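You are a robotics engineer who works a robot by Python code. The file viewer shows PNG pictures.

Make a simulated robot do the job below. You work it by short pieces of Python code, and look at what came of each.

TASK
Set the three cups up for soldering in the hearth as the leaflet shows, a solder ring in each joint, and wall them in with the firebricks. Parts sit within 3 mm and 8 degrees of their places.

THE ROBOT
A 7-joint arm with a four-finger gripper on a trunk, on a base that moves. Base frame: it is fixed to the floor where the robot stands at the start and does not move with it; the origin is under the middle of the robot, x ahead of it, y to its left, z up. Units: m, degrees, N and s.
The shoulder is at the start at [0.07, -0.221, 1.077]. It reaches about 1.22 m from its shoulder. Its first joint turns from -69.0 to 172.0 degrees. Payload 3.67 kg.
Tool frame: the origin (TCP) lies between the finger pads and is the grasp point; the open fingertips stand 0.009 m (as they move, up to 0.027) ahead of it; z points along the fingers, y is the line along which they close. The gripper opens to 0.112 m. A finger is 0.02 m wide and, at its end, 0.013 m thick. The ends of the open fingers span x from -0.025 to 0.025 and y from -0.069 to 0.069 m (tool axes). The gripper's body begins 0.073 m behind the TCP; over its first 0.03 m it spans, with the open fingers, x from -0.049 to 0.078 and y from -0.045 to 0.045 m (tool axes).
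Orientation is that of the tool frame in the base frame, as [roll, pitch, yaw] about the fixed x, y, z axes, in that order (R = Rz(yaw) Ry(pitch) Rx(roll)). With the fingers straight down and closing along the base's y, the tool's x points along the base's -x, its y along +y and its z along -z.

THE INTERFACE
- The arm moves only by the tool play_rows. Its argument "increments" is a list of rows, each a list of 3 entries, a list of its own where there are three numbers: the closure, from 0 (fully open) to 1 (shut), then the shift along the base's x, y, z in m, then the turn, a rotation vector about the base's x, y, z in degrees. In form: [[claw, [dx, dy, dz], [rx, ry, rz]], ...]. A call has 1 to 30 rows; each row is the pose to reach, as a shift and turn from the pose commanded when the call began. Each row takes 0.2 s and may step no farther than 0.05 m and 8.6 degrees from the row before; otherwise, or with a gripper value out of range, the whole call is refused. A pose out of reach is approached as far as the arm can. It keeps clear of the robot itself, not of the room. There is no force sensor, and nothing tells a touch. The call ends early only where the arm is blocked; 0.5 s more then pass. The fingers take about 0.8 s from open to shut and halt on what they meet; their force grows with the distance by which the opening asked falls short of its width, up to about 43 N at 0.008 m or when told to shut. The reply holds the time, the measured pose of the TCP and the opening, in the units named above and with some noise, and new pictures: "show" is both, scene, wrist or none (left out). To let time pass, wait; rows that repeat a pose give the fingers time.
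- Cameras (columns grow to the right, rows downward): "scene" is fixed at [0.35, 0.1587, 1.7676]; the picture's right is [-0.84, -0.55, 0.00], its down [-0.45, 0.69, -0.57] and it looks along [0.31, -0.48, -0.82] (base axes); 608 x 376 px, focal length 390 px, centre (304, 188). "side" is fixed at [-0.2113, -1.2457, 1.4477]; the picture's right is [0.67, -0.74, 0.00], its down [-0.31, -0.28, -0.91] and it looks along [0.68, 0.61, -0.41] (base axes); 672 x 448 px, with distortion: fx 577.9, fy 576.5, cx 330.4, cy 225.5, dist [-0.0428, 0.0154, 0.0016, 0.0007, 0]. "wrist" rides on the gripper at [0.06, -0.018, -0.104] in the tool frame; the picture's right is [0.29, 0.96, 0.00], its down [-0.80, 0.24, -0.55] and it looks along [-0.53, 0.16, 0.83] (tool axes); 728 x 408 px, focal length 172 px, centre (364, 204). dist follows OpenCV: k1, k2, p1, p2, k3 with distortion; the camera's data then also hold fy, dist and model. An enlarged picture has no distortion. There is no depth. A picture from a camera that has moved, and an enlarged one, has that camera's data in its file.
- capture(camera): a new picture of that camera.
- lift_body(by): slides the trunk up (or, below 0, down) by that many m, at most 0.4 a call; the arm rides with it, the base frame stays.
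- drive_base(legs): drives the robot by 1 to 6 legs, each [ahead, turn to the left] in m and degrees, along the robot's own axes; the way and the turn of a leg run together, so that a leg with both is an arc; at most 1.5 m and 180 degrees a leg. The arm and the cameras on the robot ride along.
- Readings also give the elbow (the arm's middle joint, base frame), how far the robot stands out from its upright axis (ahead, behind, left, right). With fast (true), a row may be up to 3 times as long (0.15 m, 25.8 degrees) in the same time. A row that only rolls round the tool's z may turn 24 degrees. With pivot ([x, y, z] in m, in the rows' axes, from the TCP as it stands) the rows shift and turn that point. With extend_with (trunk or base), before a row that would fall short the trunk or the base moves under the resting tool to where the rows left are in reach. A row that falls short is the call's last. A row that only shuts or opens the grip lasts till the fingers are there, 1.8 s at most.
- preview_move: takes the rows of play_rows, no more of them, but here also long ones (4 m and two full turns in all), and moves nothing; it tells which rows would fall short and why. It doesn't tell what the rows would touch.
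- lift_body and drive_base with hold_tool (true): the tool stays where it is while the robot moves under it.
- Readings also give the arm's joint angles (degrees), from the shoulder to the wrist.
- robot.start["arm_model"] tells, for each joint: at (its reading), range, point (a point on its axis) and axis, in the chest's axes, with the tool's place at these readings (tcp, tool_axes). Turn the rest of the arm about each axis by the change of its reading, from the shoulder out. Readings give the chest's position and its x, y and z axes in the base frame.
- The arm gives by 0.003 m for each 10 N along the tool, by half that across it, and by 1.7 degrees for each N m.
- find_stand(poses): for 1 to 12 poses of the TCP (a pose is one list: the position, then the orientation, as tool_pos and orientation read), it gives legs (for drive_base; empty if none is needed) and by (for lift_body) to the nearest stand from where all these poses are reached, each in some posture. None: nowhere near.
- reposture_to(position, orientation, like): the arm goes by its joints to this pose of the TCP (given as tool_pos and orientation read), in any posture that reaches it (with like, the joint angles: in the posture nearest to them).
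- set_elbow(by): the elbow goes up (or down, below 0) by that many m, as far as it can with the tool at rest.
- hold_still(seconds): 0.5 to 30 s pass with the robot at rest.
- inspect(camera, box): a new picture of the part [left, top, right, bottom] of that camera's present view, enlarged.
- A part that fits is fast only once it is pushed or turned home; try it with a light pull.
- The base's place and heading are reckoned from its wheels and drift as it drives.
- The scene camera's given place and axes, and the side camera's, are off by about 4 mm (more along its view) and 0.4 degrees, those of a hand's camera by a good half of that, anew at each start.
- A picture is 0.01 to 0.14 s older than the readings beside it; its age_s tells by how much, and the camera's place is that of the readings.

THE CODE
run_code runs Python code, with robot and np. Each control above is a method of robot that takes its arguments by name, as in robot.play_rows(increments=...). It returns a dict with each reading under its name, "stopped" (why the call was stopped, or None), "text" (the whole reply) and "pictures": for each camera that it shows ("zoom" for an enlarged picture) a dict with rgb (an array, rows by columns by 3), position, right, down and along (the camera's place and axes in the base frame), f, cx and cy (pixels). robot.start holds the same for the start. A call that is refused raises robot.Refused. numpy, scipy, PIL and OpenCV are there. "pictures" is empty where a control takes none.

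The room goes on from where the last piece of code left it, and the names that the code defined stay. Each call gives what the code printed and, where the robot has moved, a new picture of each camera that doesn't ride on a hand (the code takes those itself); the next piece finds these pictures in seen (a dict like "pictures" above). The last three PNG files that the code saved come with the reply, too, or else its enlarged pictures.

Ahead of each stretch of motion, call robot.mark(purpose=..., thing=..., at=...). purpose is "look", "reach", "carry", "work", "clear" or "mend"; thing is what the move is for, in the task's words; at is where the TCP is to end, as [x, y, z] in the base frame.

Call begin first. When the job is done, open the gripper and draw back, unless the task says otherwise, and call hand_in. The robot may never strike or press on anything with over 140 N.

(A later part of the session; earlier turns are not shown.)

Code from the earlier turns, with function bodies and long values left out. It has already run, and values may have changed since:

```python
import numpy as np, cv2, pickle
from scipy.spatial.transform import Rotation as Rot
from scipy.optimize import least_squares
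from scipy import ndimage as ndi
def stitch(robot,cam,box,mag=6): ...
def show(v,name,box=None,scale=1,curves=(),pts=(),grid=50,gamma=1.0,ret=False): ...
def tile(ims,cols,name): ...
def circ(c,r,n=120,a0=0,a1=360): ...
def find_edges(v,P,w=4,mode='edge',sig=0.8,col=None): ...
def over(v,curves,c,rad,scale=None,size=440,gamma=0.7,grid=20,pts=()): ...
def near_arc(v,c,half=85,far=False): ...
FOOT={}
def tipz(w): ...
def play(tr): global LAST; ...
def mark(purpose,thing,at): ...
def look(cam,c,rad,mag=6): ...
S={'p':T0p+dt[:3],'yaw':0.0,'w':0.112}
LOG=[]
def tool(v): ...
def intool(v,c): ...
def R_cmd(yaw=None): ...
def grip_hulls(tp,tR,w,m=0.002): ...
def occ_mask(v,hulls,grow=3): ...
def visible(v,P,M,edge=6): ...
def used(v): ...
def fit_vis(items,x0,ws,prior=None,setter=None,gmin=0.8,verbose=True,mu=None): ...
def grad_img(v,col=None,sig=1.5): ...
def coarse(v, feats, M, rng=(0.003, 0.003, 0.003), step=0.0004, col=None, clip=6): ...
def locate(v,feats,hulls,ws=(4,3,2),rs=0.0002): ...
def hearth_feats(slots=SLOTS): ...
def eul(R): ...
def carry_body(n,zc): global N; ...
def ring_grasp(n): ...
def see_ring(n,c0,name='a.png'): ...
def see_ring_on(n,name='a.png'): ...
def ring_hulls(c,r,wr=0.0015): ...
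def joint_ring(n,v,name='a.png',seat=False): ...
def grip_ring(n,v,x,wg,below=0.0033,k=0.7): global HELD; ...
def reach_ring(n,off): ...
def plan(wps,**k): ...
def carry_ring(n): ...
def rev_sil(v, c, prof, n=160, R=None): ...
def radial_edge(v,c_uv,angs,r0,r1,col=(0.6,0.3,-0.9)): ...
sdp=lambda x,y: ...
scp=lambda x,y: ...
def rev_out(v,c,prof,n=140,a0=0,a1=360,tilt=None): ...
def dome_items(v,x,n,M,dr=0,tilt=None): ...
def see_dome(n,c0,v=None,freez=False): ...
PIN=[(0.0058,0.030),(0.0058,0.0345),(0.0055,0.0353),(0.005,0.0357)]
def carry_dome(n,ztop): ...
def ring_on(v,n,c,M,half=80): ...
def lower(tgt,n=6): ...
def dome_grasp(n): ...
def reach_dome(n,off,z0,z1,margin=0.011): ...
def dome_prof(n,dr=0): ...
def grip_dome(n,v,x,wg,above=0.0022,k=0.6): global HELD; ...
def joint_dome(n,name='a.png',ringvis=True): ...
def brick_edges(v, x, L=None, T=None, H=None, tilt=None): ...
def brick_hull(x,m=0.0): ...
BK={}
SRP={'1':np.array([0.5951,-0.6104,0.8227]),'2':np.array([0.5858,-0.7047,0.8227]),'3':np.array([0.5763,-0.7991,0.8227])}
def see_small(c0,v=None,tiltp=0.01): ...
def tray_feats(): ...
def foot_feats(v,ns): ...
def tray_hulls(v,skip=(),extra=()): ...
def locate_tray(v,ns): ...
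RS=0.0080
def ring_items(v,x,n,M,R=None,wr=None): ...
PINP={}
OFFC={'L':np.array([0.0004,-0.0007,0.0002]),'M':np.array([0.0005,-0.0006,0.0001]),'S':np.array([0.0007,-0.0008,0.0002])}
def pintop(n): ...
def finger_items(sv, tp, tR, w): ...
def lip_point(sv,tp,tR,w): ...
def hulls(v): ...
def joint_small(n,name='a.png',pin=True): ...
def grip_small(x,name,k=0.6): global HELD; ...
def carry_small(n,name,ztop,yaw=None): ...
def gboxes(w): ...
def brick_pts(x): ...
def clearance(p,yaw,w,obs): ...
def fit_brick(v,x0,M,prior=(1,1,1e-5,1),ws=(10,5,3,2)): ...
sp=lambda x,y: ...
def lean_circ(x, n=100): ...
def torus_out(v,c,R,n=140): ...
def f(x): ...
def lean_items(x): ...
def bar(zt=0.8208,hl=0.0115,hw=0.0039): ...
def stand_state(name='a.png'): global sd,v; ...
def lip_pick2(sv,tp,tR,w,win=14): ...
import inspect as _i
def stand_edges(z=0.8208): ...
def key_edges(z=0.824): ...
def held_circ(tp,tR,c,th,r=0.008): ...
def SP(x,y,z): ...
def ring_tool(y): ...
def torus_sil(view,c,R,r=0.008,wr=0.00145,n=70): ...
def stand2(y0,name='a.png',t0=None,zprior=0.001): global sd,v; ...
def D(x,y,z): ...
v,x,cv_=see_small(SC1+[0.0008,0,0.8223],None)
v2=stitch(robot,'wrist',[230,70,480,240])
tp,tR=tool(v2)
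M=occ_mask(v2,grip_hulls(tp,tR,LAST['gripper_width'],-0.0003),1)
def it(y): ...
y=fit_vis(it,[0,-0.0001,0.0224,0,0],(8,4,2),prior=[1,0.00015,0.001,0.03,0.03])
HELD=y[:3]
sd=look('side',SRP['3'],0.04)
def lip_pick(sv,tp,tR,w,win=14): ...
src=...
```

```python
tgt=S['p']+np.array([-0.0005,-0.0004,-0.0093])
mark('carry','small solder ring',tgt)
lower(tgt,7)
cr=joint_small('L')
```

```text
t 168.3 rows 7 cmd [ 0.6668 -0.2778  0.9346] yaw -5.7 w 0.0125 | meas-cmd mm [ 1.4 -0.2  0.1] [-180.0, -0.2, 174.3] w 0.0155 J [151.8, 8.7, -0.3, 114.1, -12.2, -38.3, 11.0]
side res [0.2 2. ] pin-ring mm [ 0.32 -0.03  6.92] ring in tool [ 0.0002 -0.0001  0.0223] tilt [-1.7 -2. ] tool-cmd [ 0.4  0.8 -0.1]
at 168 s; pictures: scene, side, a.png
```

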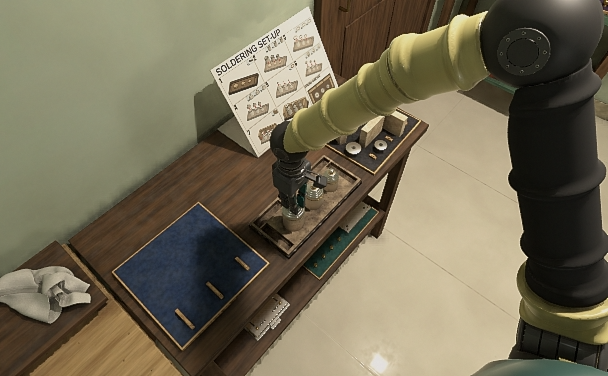

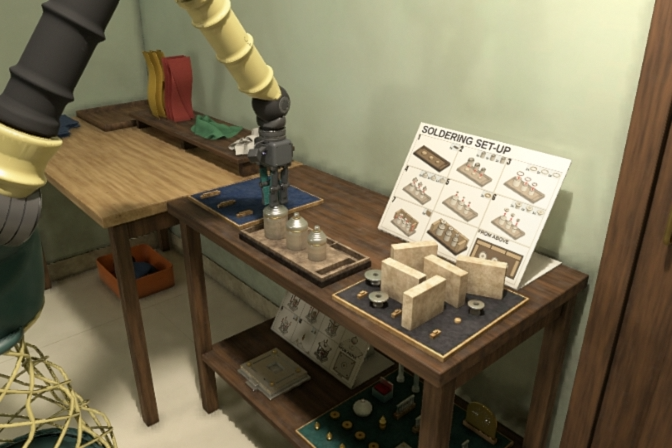

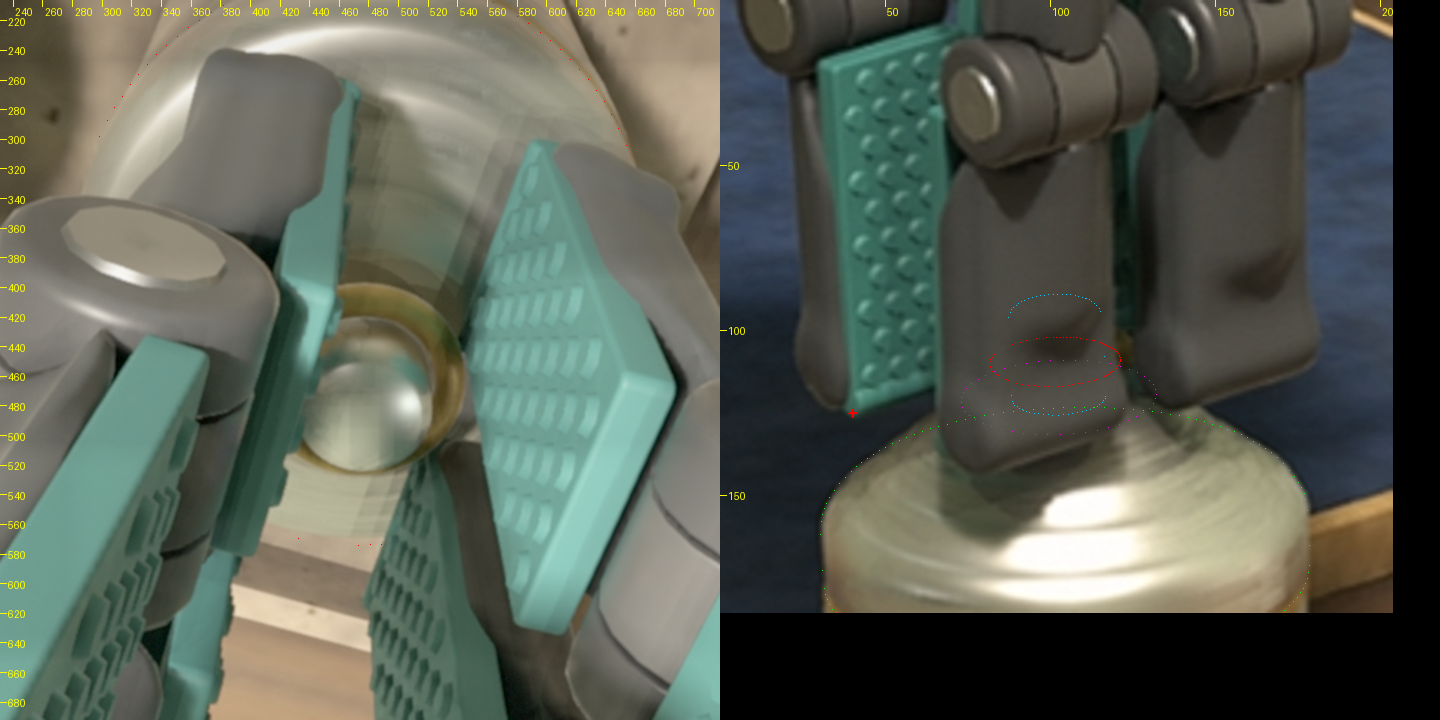

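```python
obs={k:brick_pts(BK[k]) for k in BK}
for n in 'MLS':
    f=FOOT[n]; w=2*f[3]+0.008; best=[]
    for yw in range(-130,31,4):
        for ox in (0,-0.010,-0.012,-0.014,0.012):
            p=np.r_[f[:2],0.8285+tipz(w)]-R_cmd(yw)@np.array([ox,0,0])
            c=min(min(clearance(p+[0,0,dz],yw,w,{k:obs[k] for k in obs if np.hypot(*(np.array(BK[k][:2])-f[:2]))<0.13}).values()) for dz in (0,0.02))
            best.append((c,yw,ox))
    print(n,np.round(f,4),round(tipz(w),4))
    for ox in (0,-0.010,-0.012,-0.014,0.012):
        print('  ',ox,sorted([b[:2] for b in best if b[2]==ox],reverse=True)[:6])
```

```text
M [ 0.5919 -0.6545  0.8341  0.0195  0.0065] 0.0259
   0 [(11.6, -6), (9.8, -10), (8.7, -2), (7.4, -14), (5.9, 2), (4.9, -18)]
   -0.01 [(21.6, -6), (19.8, -10), (18.6, -2), (17.4, -14), (15.7, 2), (14.9, -18)]
   -0.012 [(23.6, -6), (21.8, -10), (20.6, -2), (19.4, -14), (17.7, 2), (16.9, -18)]
   -0.014 [(25.6, -6), (23.8, -10), (22.6, -2), (21.4, -14), (19.7, 2), (18.9, -18)]
   0.012 [(-0.4, -6), (-2.2, -10), (-3.0, -2), (-3.5, -130), (-4.2, -126), (-4.6, -14)]
L [ 0.6576 -0.5965  0.834   0.0235  0.0065] 0.0252
   0 [(-3.4, -110), (-3.5, -114), (-4.4, -118), (-5.2, 30), (-5.2, -70), (-5.2, -122)]
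   -0.01 [(2.6, -66), (1.3, -70), (0.1, -62), (-0.8, -74), (-1.6, -78), (-2.4, -58)]
   -0.012 [(4.6, -66), (3.3, -70), (2.1, -62), (0.6, -74), (-0.4, -58), (-0.6, -78)]
   -0.014 [(6.6, -66), (5.3, -70), (4.1, -62), (2.0, -74), (1.6, -58), (-0.0, -78)]
   0.012 [(-3.3, -98), (-3.8, -102), (-4.2, -94), (-4.4, -106), (-4.6, 14), (-5.2, -110)]
S [ 0.6958 -0.8158  0.8341  0.0154  0.0065] 0.0264
   0 [(10.6, -94), (9.0, -98), (8.4, -90), (7.1, -102), (6.2, -86), (4.8, -106)]
   -0.01 [(6.4, -94), (5.5, -90), (4.1, -98), (2.9, -86), (1.8, -102), (0.5, -82)]
   -0.012 [(6.4, -94), (5.1, -90), (4.1, -98), (2.4, -86), (1.8, -102), (-0.1, -82)]
   -0.014 [(6.4, -94), (4.7, -90), (4.1, -98), (1.8, -86), (1.8, -102), (-0.8, -82)]
   0.012 [(19.9, -94), (19.5, -98), (18.2, -90), (17.7, -102), (16.3, -86), (15.9, -106)]
at 168 s; pictures: none, as the robot has not moved
```

```python
mark('clear','small solder ring',S['p']+[0,0,0.03])
play([(S['p'].copy(),S['yaw'],0.026)])
sd=look('side',pintop('L'),0.04); vL=stitch(robot,'wrist',[285,105,450,255])
f=FOOT['M']; wM=0.049
tgt=np.r_[f[:2],0.8285+tipz(0.038)+0.004]-np.array([0.0008,0,0.0006])
mark('reach','medium foot',tgt-[0,0,0.004])
tr=plan([np.r_[S['p'][:2],0.965],np.r_[tgt[:2],0.955],tgt],rad=[0.018,0.035],w=wM,wspan=(0.1,0.6),v0=0.008,v1=0.002)
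for q,y_,w_ in tr: print(q.round(4),round(w_,4),min(clearance(q,y_,w_,{k:obs[k] for k in 'ABE'}).values()))
tile([show(vL,None,ret=True,scale=0.8),show(sd,None,ret=True,scale=3.3)],2,'a.png')
```

```text
t 168.8 rows 1 cmd [ 0.6668 -0.2778  0.9346] yaw -5.7 w 0.0260 | meas-cmd mm [ 1.6 -0.5 -0.1] [-180.0, -0.2, 174.3] w 0.0253 J [151.8, 8.7, -0.3, 114.1, -12.2, -38.3, 11.0]
[ 0.6668 -0.2778  0.9391] 0.026 292.6
[ 0.6668 -0.2781  0.9512] 0.026 294.1
[ 0.6642 -0.2907  0.9643] 0.026 283.8
[ 0.6588 -0.3178  0.9639] 0.026 257.8
[ 0.6518 -0.3524  0.963 ] 0.026 224.8
[ 0.6444 -0.3896  0.962 ] 0.0328 187.3
[ 0.6373 -0.4249  0.9611] 0.0377 154.2
[ 0.6306 -0.4583  0.9602] 0.0423 125.7
[ 0.6242 -0.4898  0.9594] 0.049 103.0
[ 0.6183 -0.5195  0.9586] 0.049 82.7
[ 0.6127 -0.5472  0.9578] 0.049 60.6
[ 0.6075 -0.573   0.9572] 0.049 46.6
[ 0.6027 -0.597   0.9565] 0.049 43.9
[ 0.5983 -0.6191  0.9559] 0.049 43.8
[ 0.5943 -0.6386  0.9518] 0.049 40.3
[ 0.5918 -0.6511  0.9387] 0.049 28.7
[ 0.5912 -0.6545  0.9225] 0.049 16.8
[ 0.5911 -0.6545  0.9077] 0.049 14.2
[ 0.5911 -0.6545  0.8948] 0.049 14.2
[ 0.5911 -0.6545  0.8839] 0.049 14.2
[ 0.5911 -0.6545  0.8749] 0.049 12.6
[ 0.5911 -0.6545  0.8679] 0.049 12.1
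[ 0.5911 -0.6545  0.8628] 0.049 12.1
[ 0.5911 -0.6545  0.8596] 0.049 12.1
[ 0.5911 -0.6545  0.8583] 0.049 12.1
at 169 s; pictures: scene, side, a.png
```

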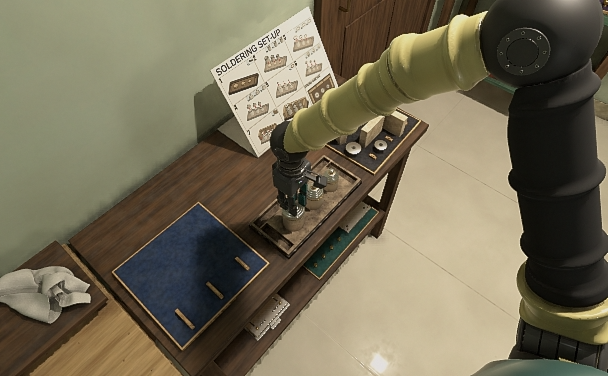

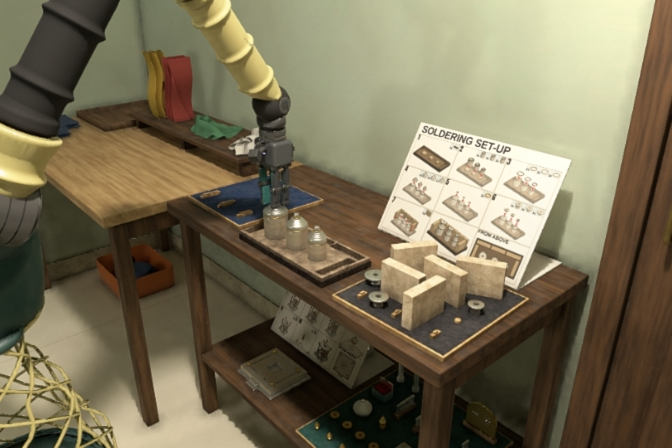

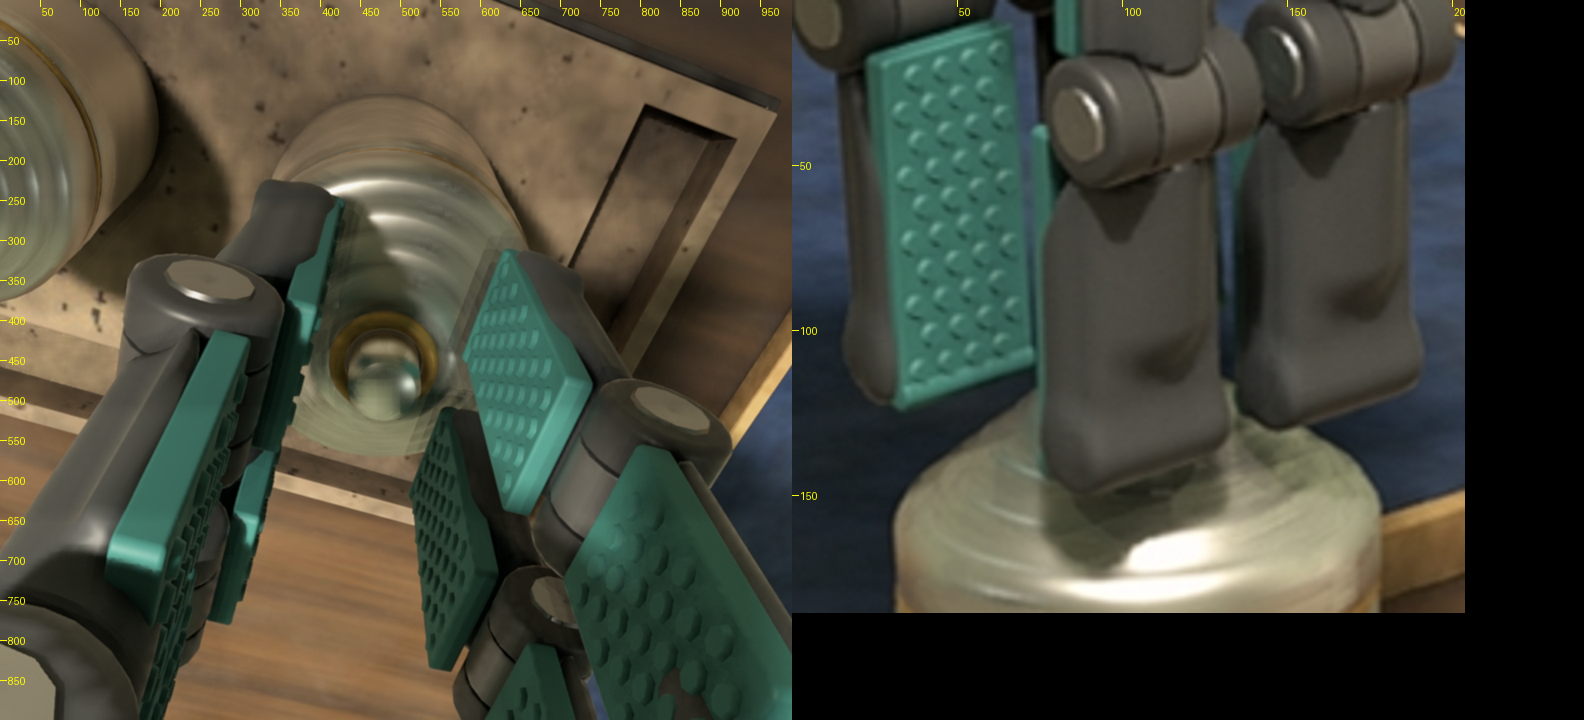

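```python
play(tr)
def see_foot(n,c0=None,name='a.png',tiltp=0.01,prior=(1,1,1),side=True):
    global v,sd
    f=FOOT[n]; c0=f[:3] if c0 is None else c0
    v=stitch(robot,'wrist',[300,110,440,250]); tp,tR=tool(v); M=occ_mask(v,grip_hulls(tp,tR,LAST['gripper_width'],0.0003),2)
    def it(x):
        tl=x[3:5]; Rm=Rot.from_rotvec([tl[0],tl[1],0]).as_matrix(); c=x[:3]
        hole=c+(circ([0,0,0],f[4],50))@Rm.T
        out=rev_out(v,c,[(f[3]-0.0003,0),(f[3],-0.0005),(f[3],-0.0025),(f[3]-0.0003,-0.003)],140,tilt=tl)
        return [(v,hole,'edge',M),(v,out,'edge',M)]
    x0=np.r_[c0,0,0]; d=coarse(v,[(q[1],'+') for q in it(x0)[1:]],M,clip=5); x0[:3]+=d
    x=fit_vis(it,x0,(5,3,2),prior=list(prior)+[tiltp,tiltp])
    print('foot top in tool',intool(v,x[:3]),'tilt',np.degrees(x[3:]).round(1),'tips below top %.4f'%(tipz(LAST['gripper_width'])-intool(v,x[:3])[2]),'tool-cmd',((tp-(x[:3]-c0)-S['p'])*1000).round(1),'chest',LAST['chest position'])
    ims=[over(v,used(v),x[:3],f[3]+0.018,size=760,gamma=0.7)]
    if side: sd=look('side',c0,0.045); ims.append(show(sd,None,ret=True,scale=2.6,gamma=0.7))
    tile(ims,2,name)
    return x
x=see_foot('M')
# the three cups, now that the hand is away
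sdH=stitch(robot,'side',[245,185,345,275]); scH=stitch(robot,'scene',[272,158,350,240])
tile([show(sdH,None,ret=True,scale=1.5),show(scH,None,ret=True,scale=1.65)],2,'b.png')
```

```text
t 174.2 rows 25 cmd [ 0.5911 -0.6545  0.8583] yaw -5.7 w 0.0490 | meas-cmd mm [ 0.8 -1.7 -0.3] [179.8, 0.0, 174.5] w 0.0494 J [153.8, 36.2, -24.5, 103.3, -27.9, -39.5, -11.9]
fit [ 0.5884 -0.6551  0.8377  0.0032 -0.0014] mad 0.17 n 187
foot top in tool [ 0.0012 -0.0005  0.0215] tilt [ 0.2 -0.1] tips below top 0.0043 tool-cmd [ 2.   0.3 -2.7] chest [-0.0006, -0.0003, 1.0753]
at 174 s; pictures: scene, side, a.png, b.png
```

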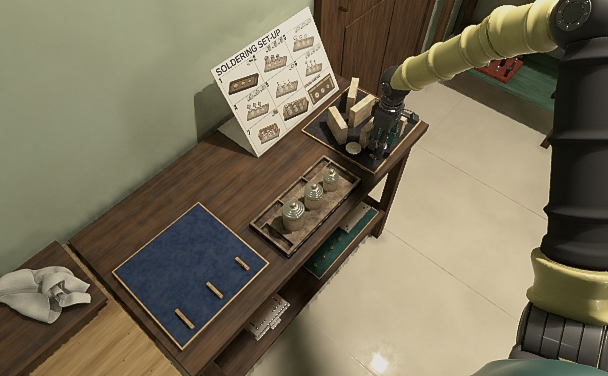

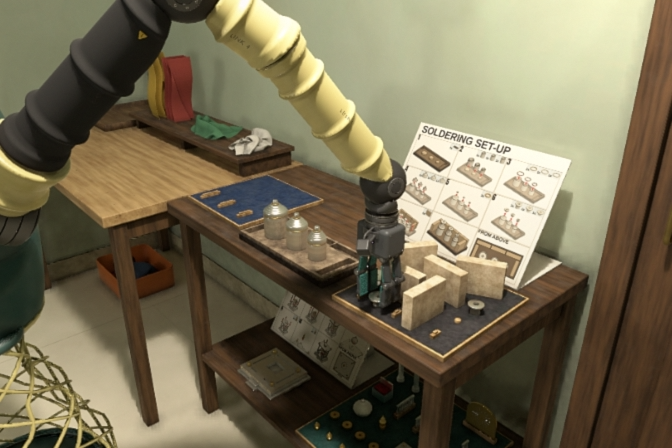

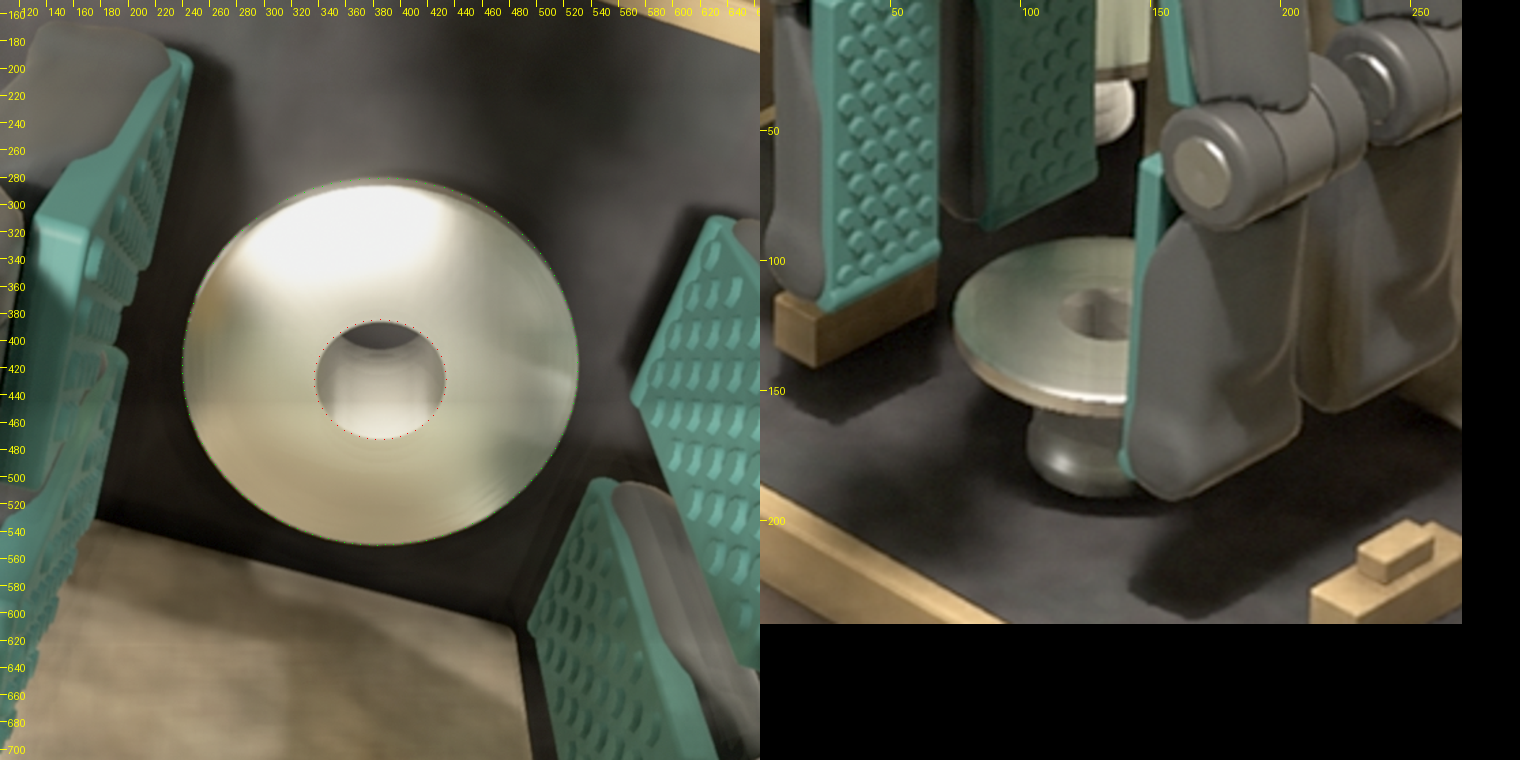

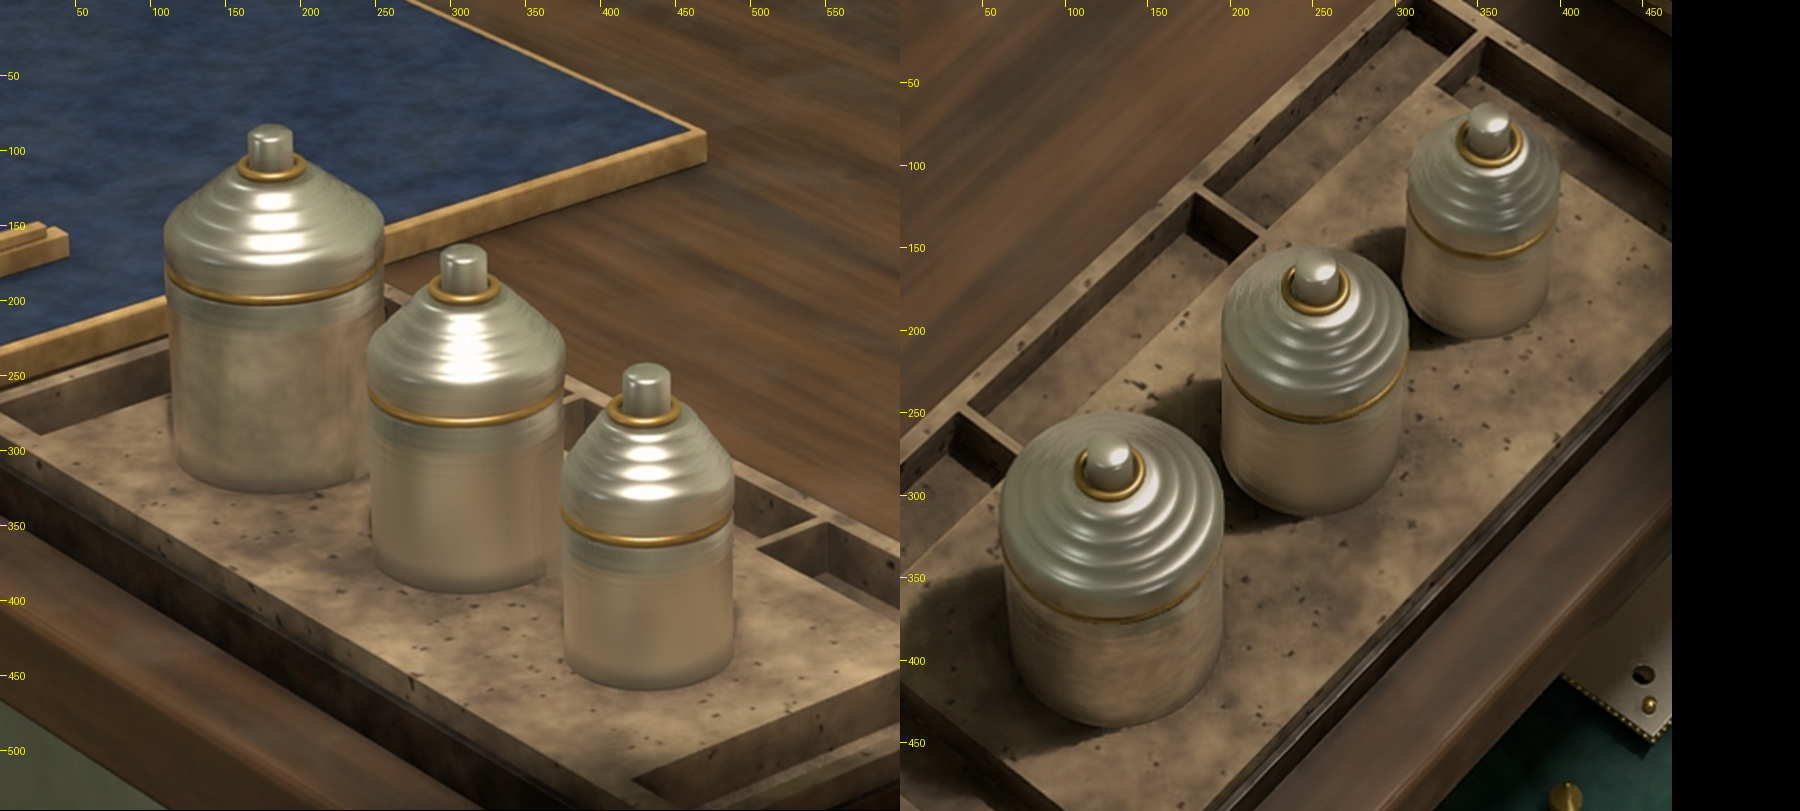

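```python
def foot_prof(r): return [(r-0.0003,0),(r,-0.0005),(r,-0.0025),(r-0.0003,-0.003)]
def foot_joint(n,x0,r0,free_r=True,t0=np.array([0.0008,-0.0005,0.0]),name='a.png',wp=None):
    # wrist + side; unknown: tool offset (3), radius, hole radius ; foot's world place known from FOOT
    f=FOOT[n]; w=LAST['gripper_width']; v.extra=np.zeros(6); tp,tR=tool(v); tb=S['p']+t0-tp
    def st(x): v.extra=np.r_[v.R0@(tb+x[:3]),0,0,0]
    st(np.zeros(3)); tp,tR=tool(v); M=occ_mask(v,grip_hulls(tp,tR,w,0.0003),2); pk=lip_pick(sd,tp,tR,w); Ms=occ_mask(sd,grip_hulls(tp,tR,w,0.0005),2)
    def cs(x): 
        st(x); c=f[:3]+np.r_[x[5:7],0]
        return [(v,rev_out(v,c,foot_prof(x[3]),140),M),(v,circ(c,x[4],50),M),(sd,rev_out(sd,c,foot_prof(x[3]),140),Ms)]
    x=np.r_[x0,r0,0.0066,0,0]
    for wn in (6,4,2):
        C_=cs(x); E=[find_edges(a,b,wn,'edge',sig=1.0) for a,b,_ in C_]; OK=[(e[2]>0.8)&visible(a,b,m) for e,(a,b,m) in zip(E,C_)]
        def fr(x):
            r=np.concatenate([((a.proj(b)-e[0])*e[1]).sum(1)[ok] for (a,b,_),e,ok in zip(cs(x),E,OK)]); tp,tR=tool(v)
            return np.r_[np.arcsinh(r*2)*0.5,(sd.proj(lip_point(sd,tp,tR,w))-pk)/0.4,x[:3]/0.002,x[5:7]/0.001,(x[3]-r0)/(1 if free_r else 1e-5)]
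        x=least_squares(fr,x,x_scale=0.001).x
    C_=cs(x); tp,tR=tool(v); c=f[:3]+np.r_[x[5:7],0]
    print('r',x[3:5].round(4),'foot',c,'in tool',intool(v,c),'tool-cmd',((tp-S['p'])*1000).round(1),'side res',(sd.proj(lip_point(sd,tp,tR,w))-pk).round(1))
    tile([over(v,[b[ok] for (a,b,_),ok in zip(C_[:2],OK[:2])],c,f[3]+0.018,size=760,gamma=0.7),show(sd,None,ret=True,scale=2.6,gamma=0.7,curves=[C_[2][1][OK[2]]],pts=[pk,lip_point(sd,tp,tR,w)])],2,name)
    return x,intool(v,c)
xj,eM=foot_joint('M',np.zeros(3),0.020)
# pins
def pin_fit(n):
    def it(x):
        o=[]
        for s_ in (sdH,scH):
            o.append((s_,rev_out(s_,np.r_[x[:2],PINP[n][2]+x[2]],[(0.0058,0.028)]+PIN,50,*near_arc(s_,PINP[n],100,True)) if False else rev_out(s_,np.r_[x[:2],PINP[n][2]+x[2]],[(0.0058,0.031)]+PIN,60),'edge',None))
        return o
    return it
cvs=[[],[]]
for n in 'LMS':
    for j,s_ in enumerate((sdH,scH)):
        cvs[j]+=[rev_out(s_,PINP[n],[(0.0058,0.024)]+PIN,60),rev_out(s_,PINP[n],dome_prof(n),140),circ(PINP[n]+[0,0,0.0255],0.008,40)]
tile([show(sdH,None,ret=True,scale=2.2,box=(90,60,520,400),curves=cvs[0]),show(scH,None,ret=True,scale=2.2,box=(40,50,420,400),curves=cvs[1])],2,'b.png')
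```

```text
r [0.0202 0.0066] foot [ 0.5916 -0.6548  0.8341] in tool [-0.0008  0.0002  0.0257] tool-cmd [-0.5 -0.4  1.5] side res [1.  0.1]
at 174 s; pictures: a.png, b.png
```

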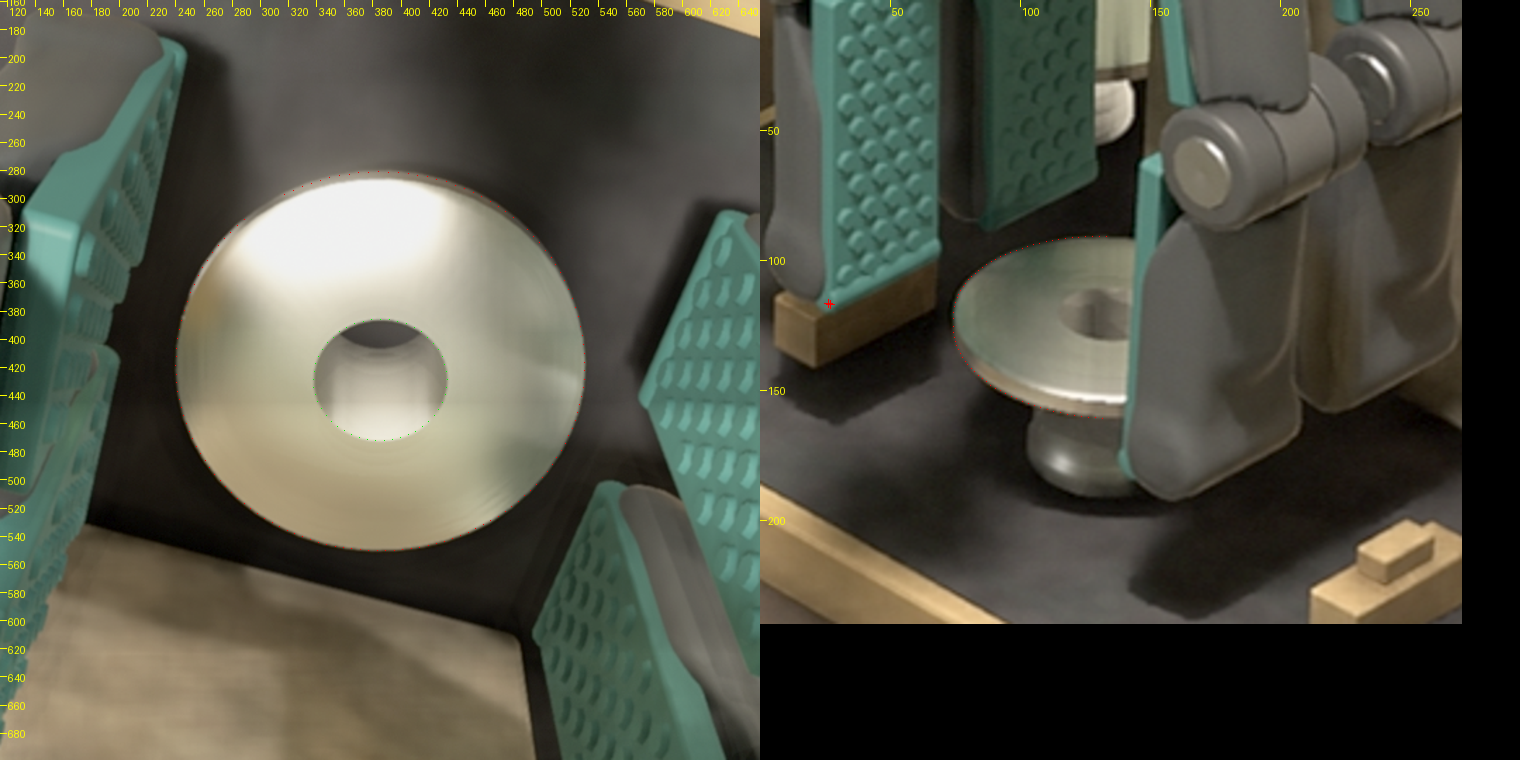

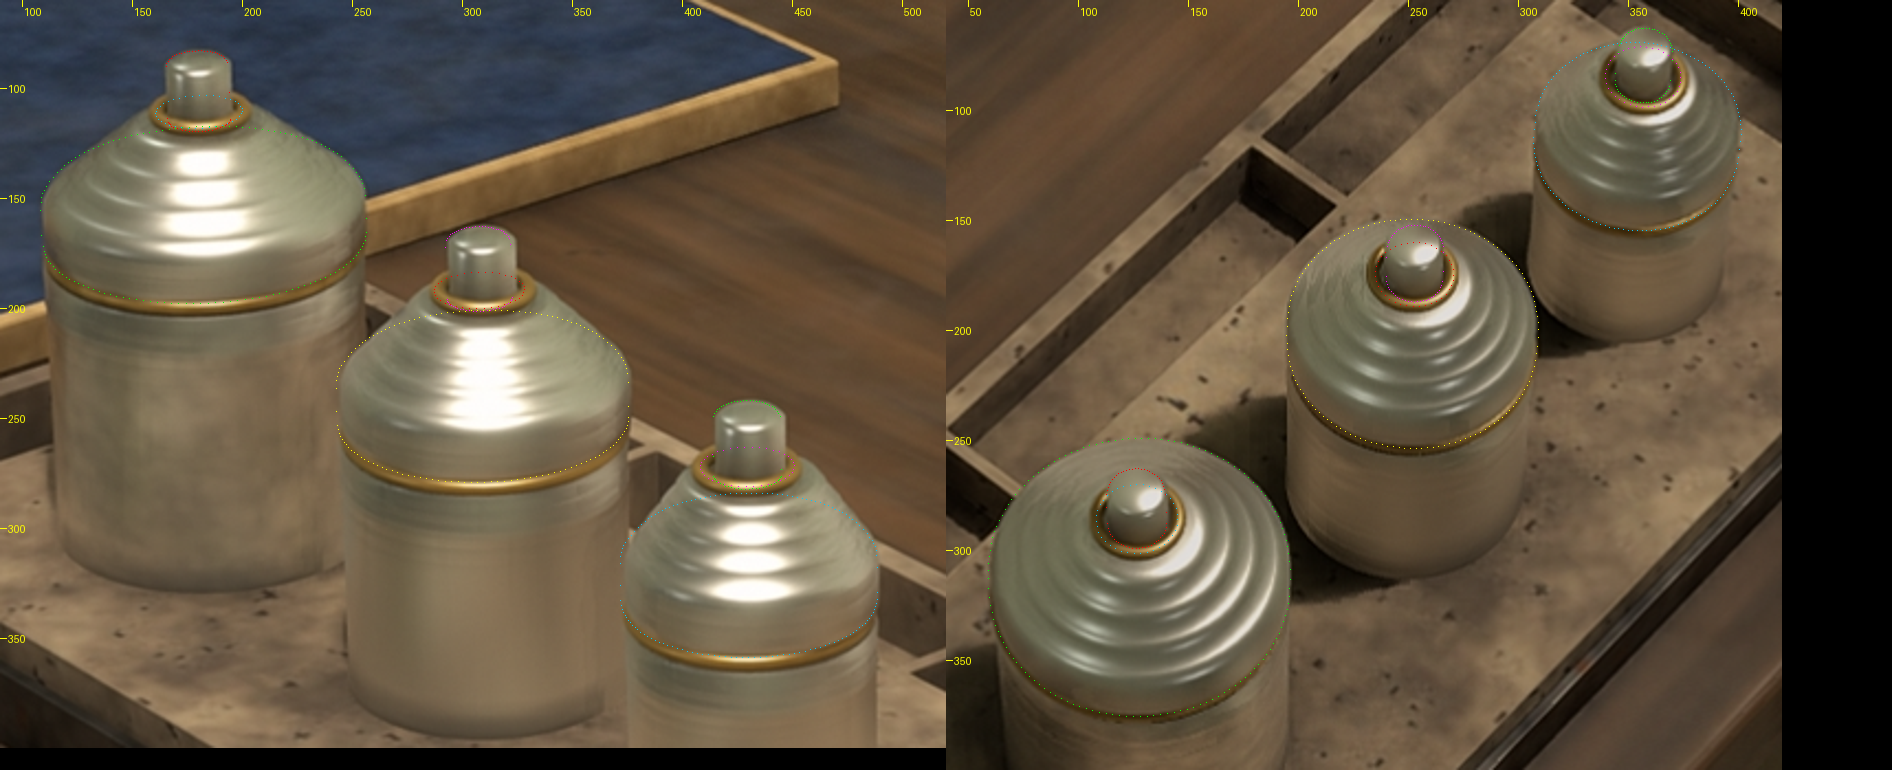

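```python
for n,r in zip('LMS',(0.0241,0.0201,0.0161)): FOOT[n][3]=r; FOOT[n][4]=0.0066
PINP0={n:PINP[n].copy() for n in PINP}
for n in 'LMS':
    def it(x):
        c=np.r_[x[:2],PINP0[n][2]]; o=[]
        for s_ in (sdH,scH):
            Mz=np.zeros(s_.rgb.shape[:2],bool); D_=rev_out(s_,c,dome_prof(n),140); uv=s_.proj(D_); uc=s_.proj(c+[0,0,0.005])
            o.append((s_,D_[np.abs(uv[:,0]-uc[0])>0.8*np.abs(uv[:,0]-uc[0]).max()] if False else D_,'edge',Mz))
            o.append((s_,rev_out(s_,c,[(0.0058,0.027)]+PIN,60),'edge',Mz))
        return o
    xx=fit_vis(it,PINP0[n][:2],(2,2),verbose=False); print(n,((xx-PINP0[n][:2])*1000).round(2)); PINP[n]=np.r_[xx,PINP0[n][2]]
tgt=S['p']+np.array([0.0003,0.0001,-0.0045])
mark('reach','medium foot',tgt)
play([(S['p']+(tgt-S['p'])*0.5,S['yaw'],0.049),(tgt,S['yaw'],0.045),(tgt,S['yaw'],0.0345)])
x=see_foot('M')
```

```text
L [ 0.04 -0.14]
M [ 0.43 -0.19]
S [ 0.34 -0.1 ]
t 175.2 rows 3 cmd [ 0.5914 -0.6544  0.8538] yaw -5.7 w 0.0345 | meas-cmd mm [ 0.3 -1.5 -0.1] [179.7, 0.0, 174.5] w 0.037 J [153.3, 36.4, -24.3, 103.2, -27.9, -39.2, -11.9]
fit [ 0.5914 -0.656   0.8347  0.0018  0.0022] mad 0.25 n 139
foot top in tool [ 0.0003 -0.0001  0.0204] tilt [0.1 0.1] tips below top 0.0060 tool-cmd [ 0.8 -0.1  0.7] chest [-0.0007, -0.0003, 1.0753]
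at 175 s; pictures: scene, side, a.png
```

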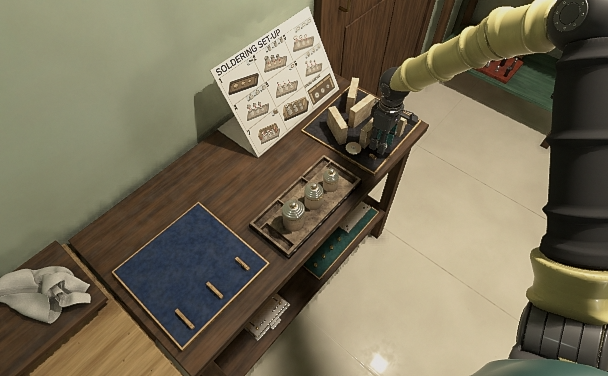

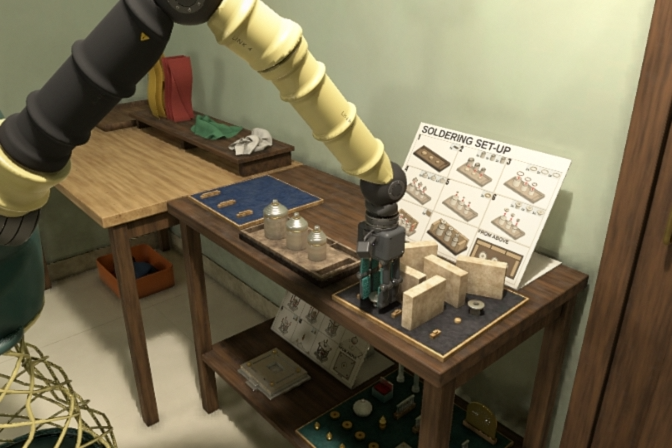

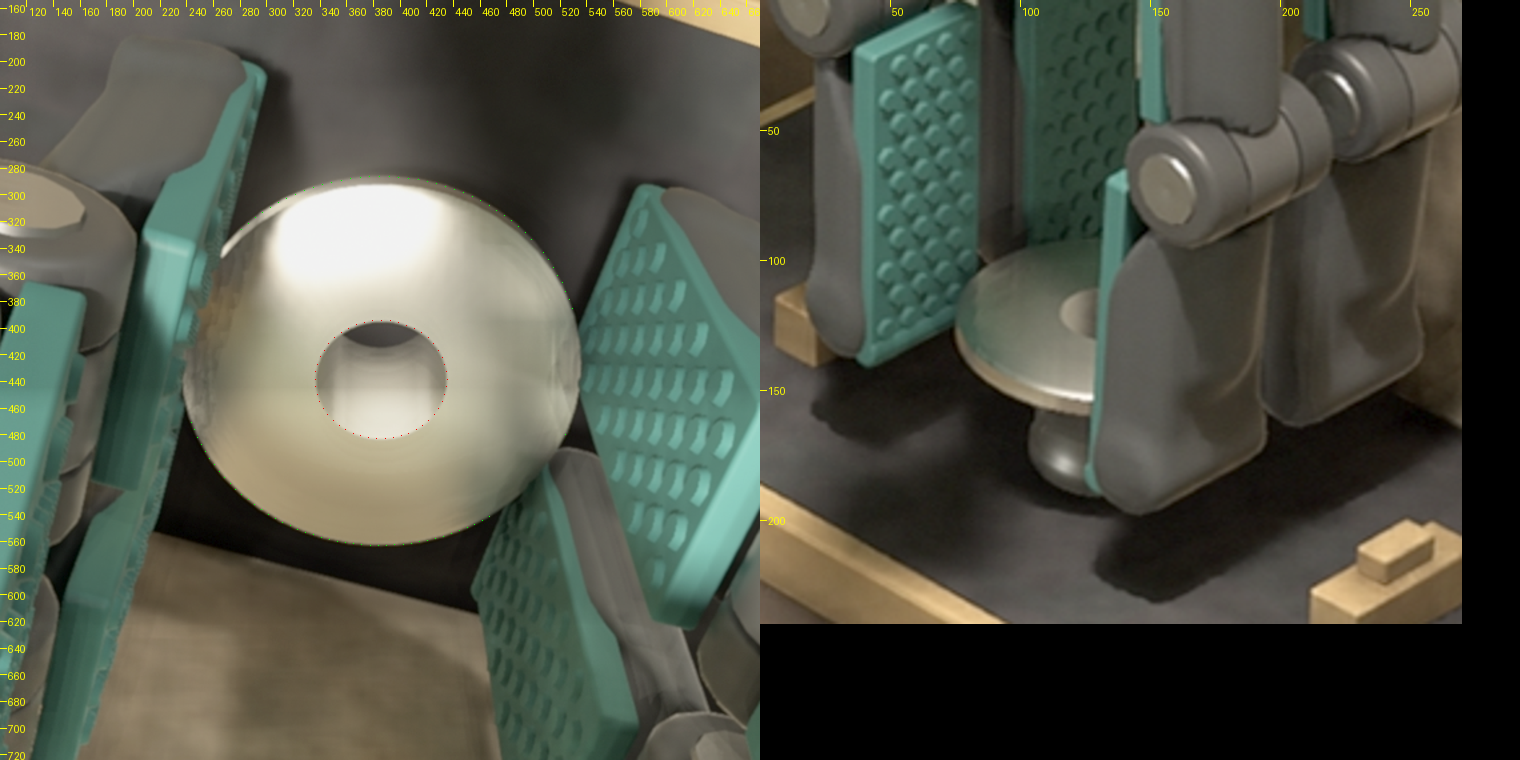

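```python
HELD=intool(v,x[:3]); FH=0.0216
def carry_foot(n,name,yaw=None,zt=0.985,yspan=(0.2,0.8)):
    tgt=pintop(n)+[0,0,0.0035+FH]-R_cmd(yaw)@HELD-OFFC[n]
    mark('carry',name,tgt-[0,0,0.012])
    kw={} if yaw is None else dict(yaw=yaw,yspan=yspan)
    return plan([np.r_[S['p'][:2],zt-0.005],np.r_[tgt[:2],zt],tgt],rad=[0.04,0.02],v1=0.002,v0=0.006,**kw)
tr=carry_foot('M','medium foot')
print([tuple(q.round(3)) for q,_,_ in tr])
print(min(min(clearance(q,y_,0.037,obs).values()) for q,y_,_ in tr))
play(tr)
sF=look('side',FOOT['S'][:3]-[0,0,0.01],0.03)
STEM=[(0.0095,-0.014),(0.0101,-0.0165),(0.0102,-0.0185),(0.0098,-0.0203),(0.009,-0.0216)]
v=stitch(robot,'wrist',[285,95,450,255]); sd=look('side',pintop('M')+[0,0,0.008],0.042); sc=look('scene',pintop('M')+[0,0,0.008],0.05)
tile([show(sF,None,ret=True,scale=3.2,curves=[rev_out(sF,FOOT['S'][:3],STEM,80),rev_out(sF,FOOT['S'][:3],foot_prof(0.0161),80)]),show(sd,None,ret=True,scale=2.8),show(v,None,ret=True,scale=0.75),show(sc,None,ret=True,scale=3)],2,'a.png')
```

```text
[(np.float64(0.591), np.float64(-0.654), np.float64(0.857)), (np.float64(0.591), np.float64(-0.654), np.float64(0.867)), (np.float64(0.591), np.float64(-0.654), np.float64(0.882)), (np.float64(0.591), np.float64(-0.654), np.float64(0.903)), (np.float64(0.591), np.float64(-0.654), np.float64(0.93)), (np.float64(0.592), np.float64(-0.65), np.float64(0.962)), (np.float64(0.598), np.float64(-0.623), np.float64(0.98)), (np.float64(0.606), np.float64(-0.591), np.float64(0.981)), (np.float64(0.612), np.float64(-0.561), np.float64(0.982)), (np.float64(0.618), np.float64(-0.533), np.float64(0.982)), (np.float64(0.624), np.float64(-0.506), np.float64(0.983)), (np.float64(0.63), np.float64(-0.482), np.float64(0.983)), (np.float64(0.634), np.float64(-0.46), np.float64(0.983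)), (np.float64(0.639), np.float64(-0.439), np.float64(0.984)), (np.float64(0.643), np.float64(-0.421), np.float64(0.984)), (np.float64(0.647), np.float64(-0.404), np.float64(0.984)), (np.float64(0.65), np.float64(-0.389), np.float64(0.985)), (np.float64(0.653), np.float64(-0.377), np.float64(0.984)), (np.float64(0.655), np.float64(-0.367), np.float64(0.98)), (np.float64(0.656), np.float64(-0.362), np.float64(0.973)), (np.float64(0.656), np.float64(-0.361), np.float64(0.966)), (np.float64(0.656), np.float64(-0.361), np.float64(0.96)), (np.float64(0.656), np.float64(-0.361), np.float64(0.957)), (np.float64(0.656), np.float64(-0.361), np.float64(0.956))]
11.9
t 180.4 rows 24 cmd [ 0.6562 -0.3613  0.956 ] yaw -5.7 w 0.0345 | meas-cmd mm [ 0.9 -0.3  0.8] [179.7, -0.1, 174.5] w 0.0344 J [154.9, 14.3, -6.1, 113.2, -15.4, -41.0, 5.6]
at 180 s; pictures: scene, side, a.png
```

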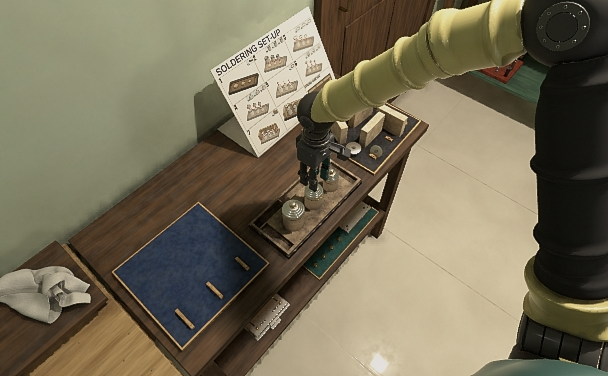

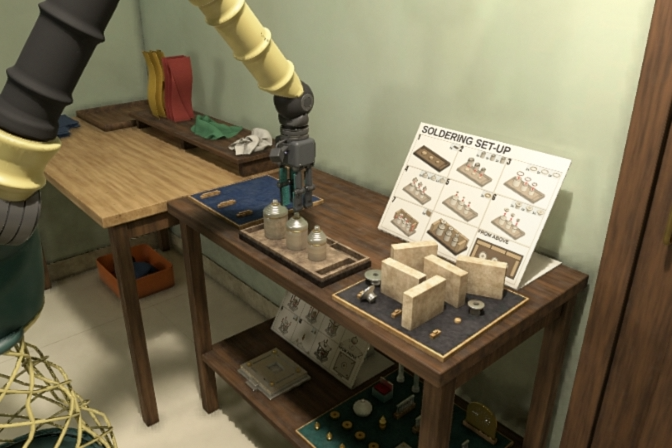

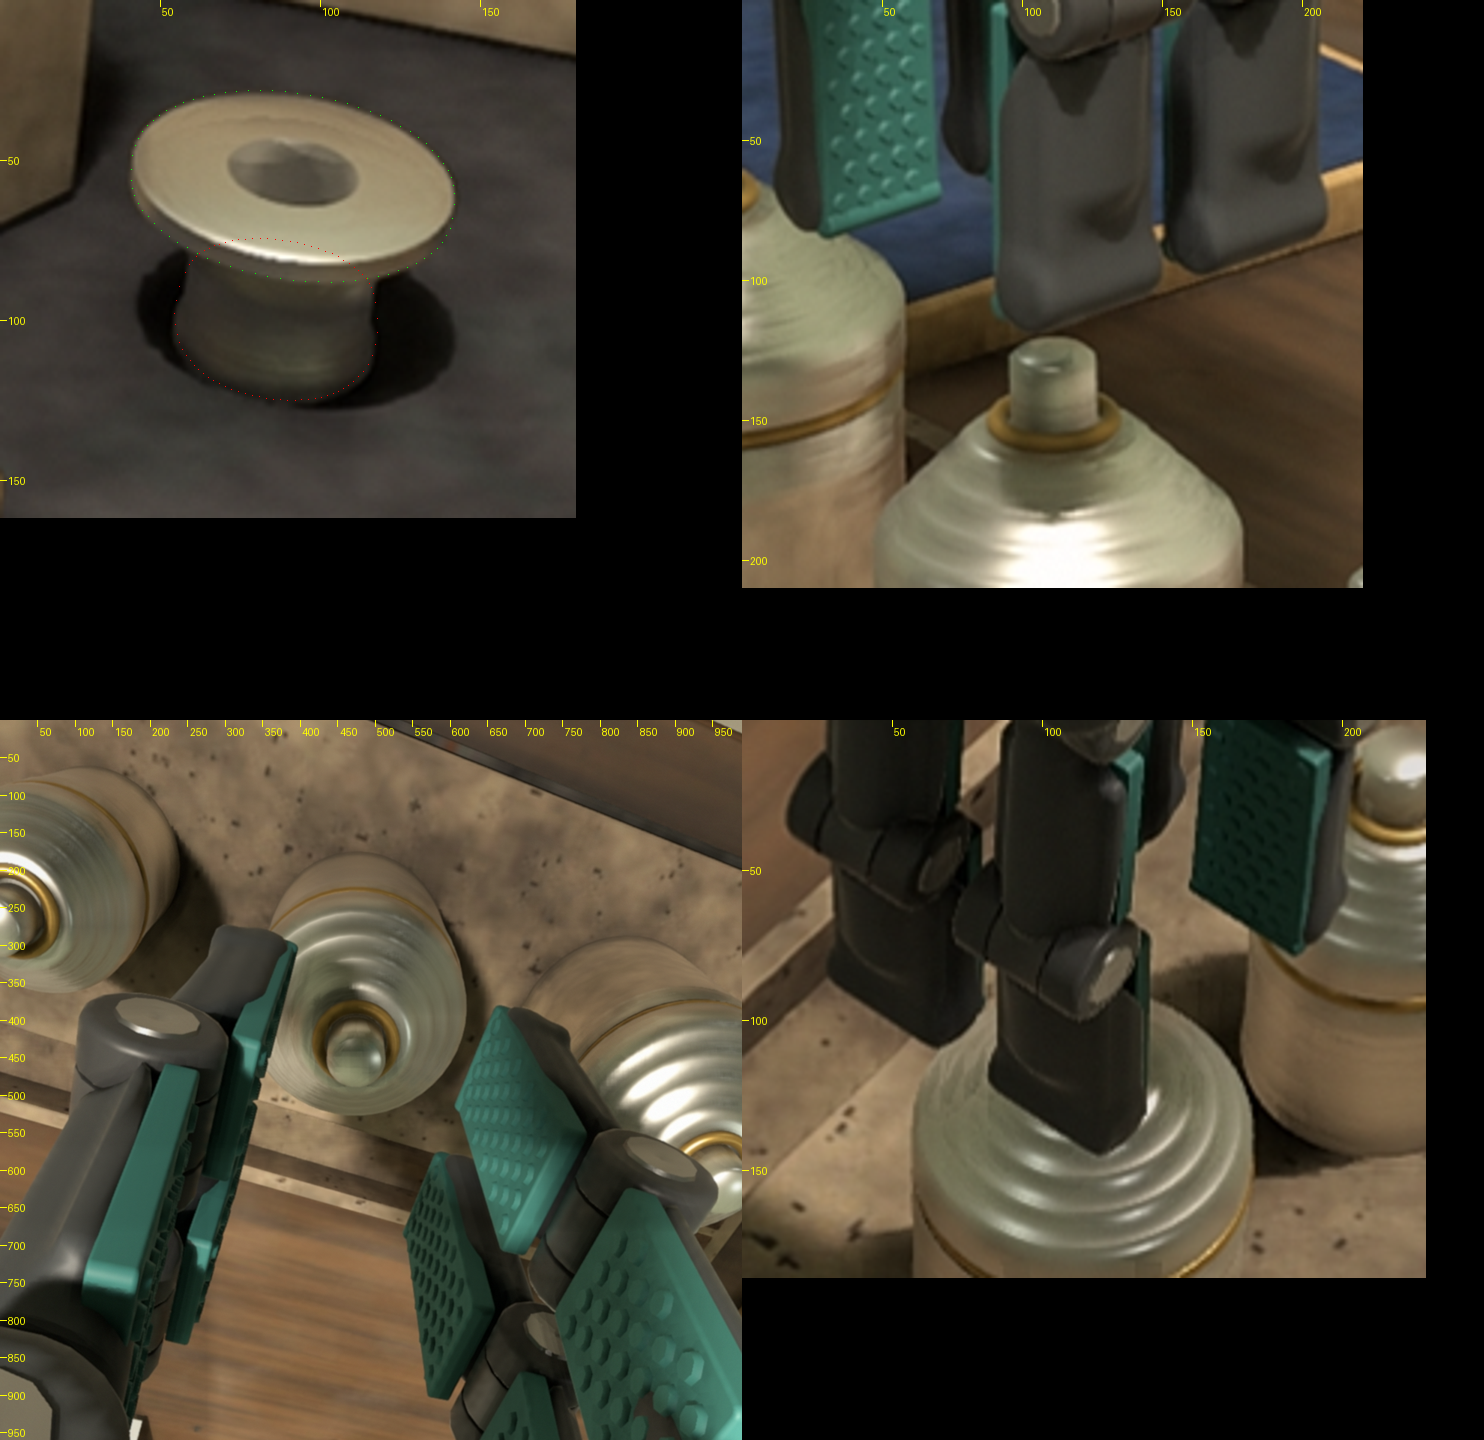

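```python
sdG=stitch(robot,'side',[335,255,425,335]); scG=stitch(robot,'scene',[335,115,410,180])
tile([show(sdG,None,ret=True,scale=1.75),show(scG,None,ret=True,scale=2.1)],2,'a.png')
for l in LOG[-3:]: print(str(l)[:300])
```

```text
(array([ 0.5911, -0.6545,  0.8583]), np.float64(-5.650000000000006), np.float64(0.049), {'stopped': None, 'text': "time_s: 174.2\ntool_pos: [0.5919, -0.6562, 0.858]\norientation: [179.8, 0.0, 174.5]\ngripper_width: 0.0494\njoint angles: [153.8, 36.2, -24.5, 103.3, -27.9, -39.5, -11.9]\nelbow: [0.279
(array([ 0.5914, -0.6544,  0.8538]), np.float64(-5.650000000000006), 0.0345, {'stopped': None, 'text': "time_s: 175.2\ntool_pos: [0.5917, -0.6559, 0.8537]\norientation: [179.7, 0.0, 174.5]\ngripper_width: 0.037\njoint angles: [153.3, 36.4, -24.3, 103.2, -27.9, -39.2, -11.9]\nelbow: [0.2848, -0.5437,
(array([ 0.6562, -0.3613,  0.956 ]), np.float64(-5.650000000000006), np.float64(0.0345), {'stopped': None, 'text': "time_s: 180.4\ntool_pos: [0.6571, -0.3616, 0.9568]\norientation: [179.7, -0.1, 174.5]\ngripper_width: 0.0344\njoint angles: [154.9, 14.3, -6.1, 113.2, -15.4, -41.0, 5.6]\nelbow: [0.314
at 180 s; pictures: a.png
```

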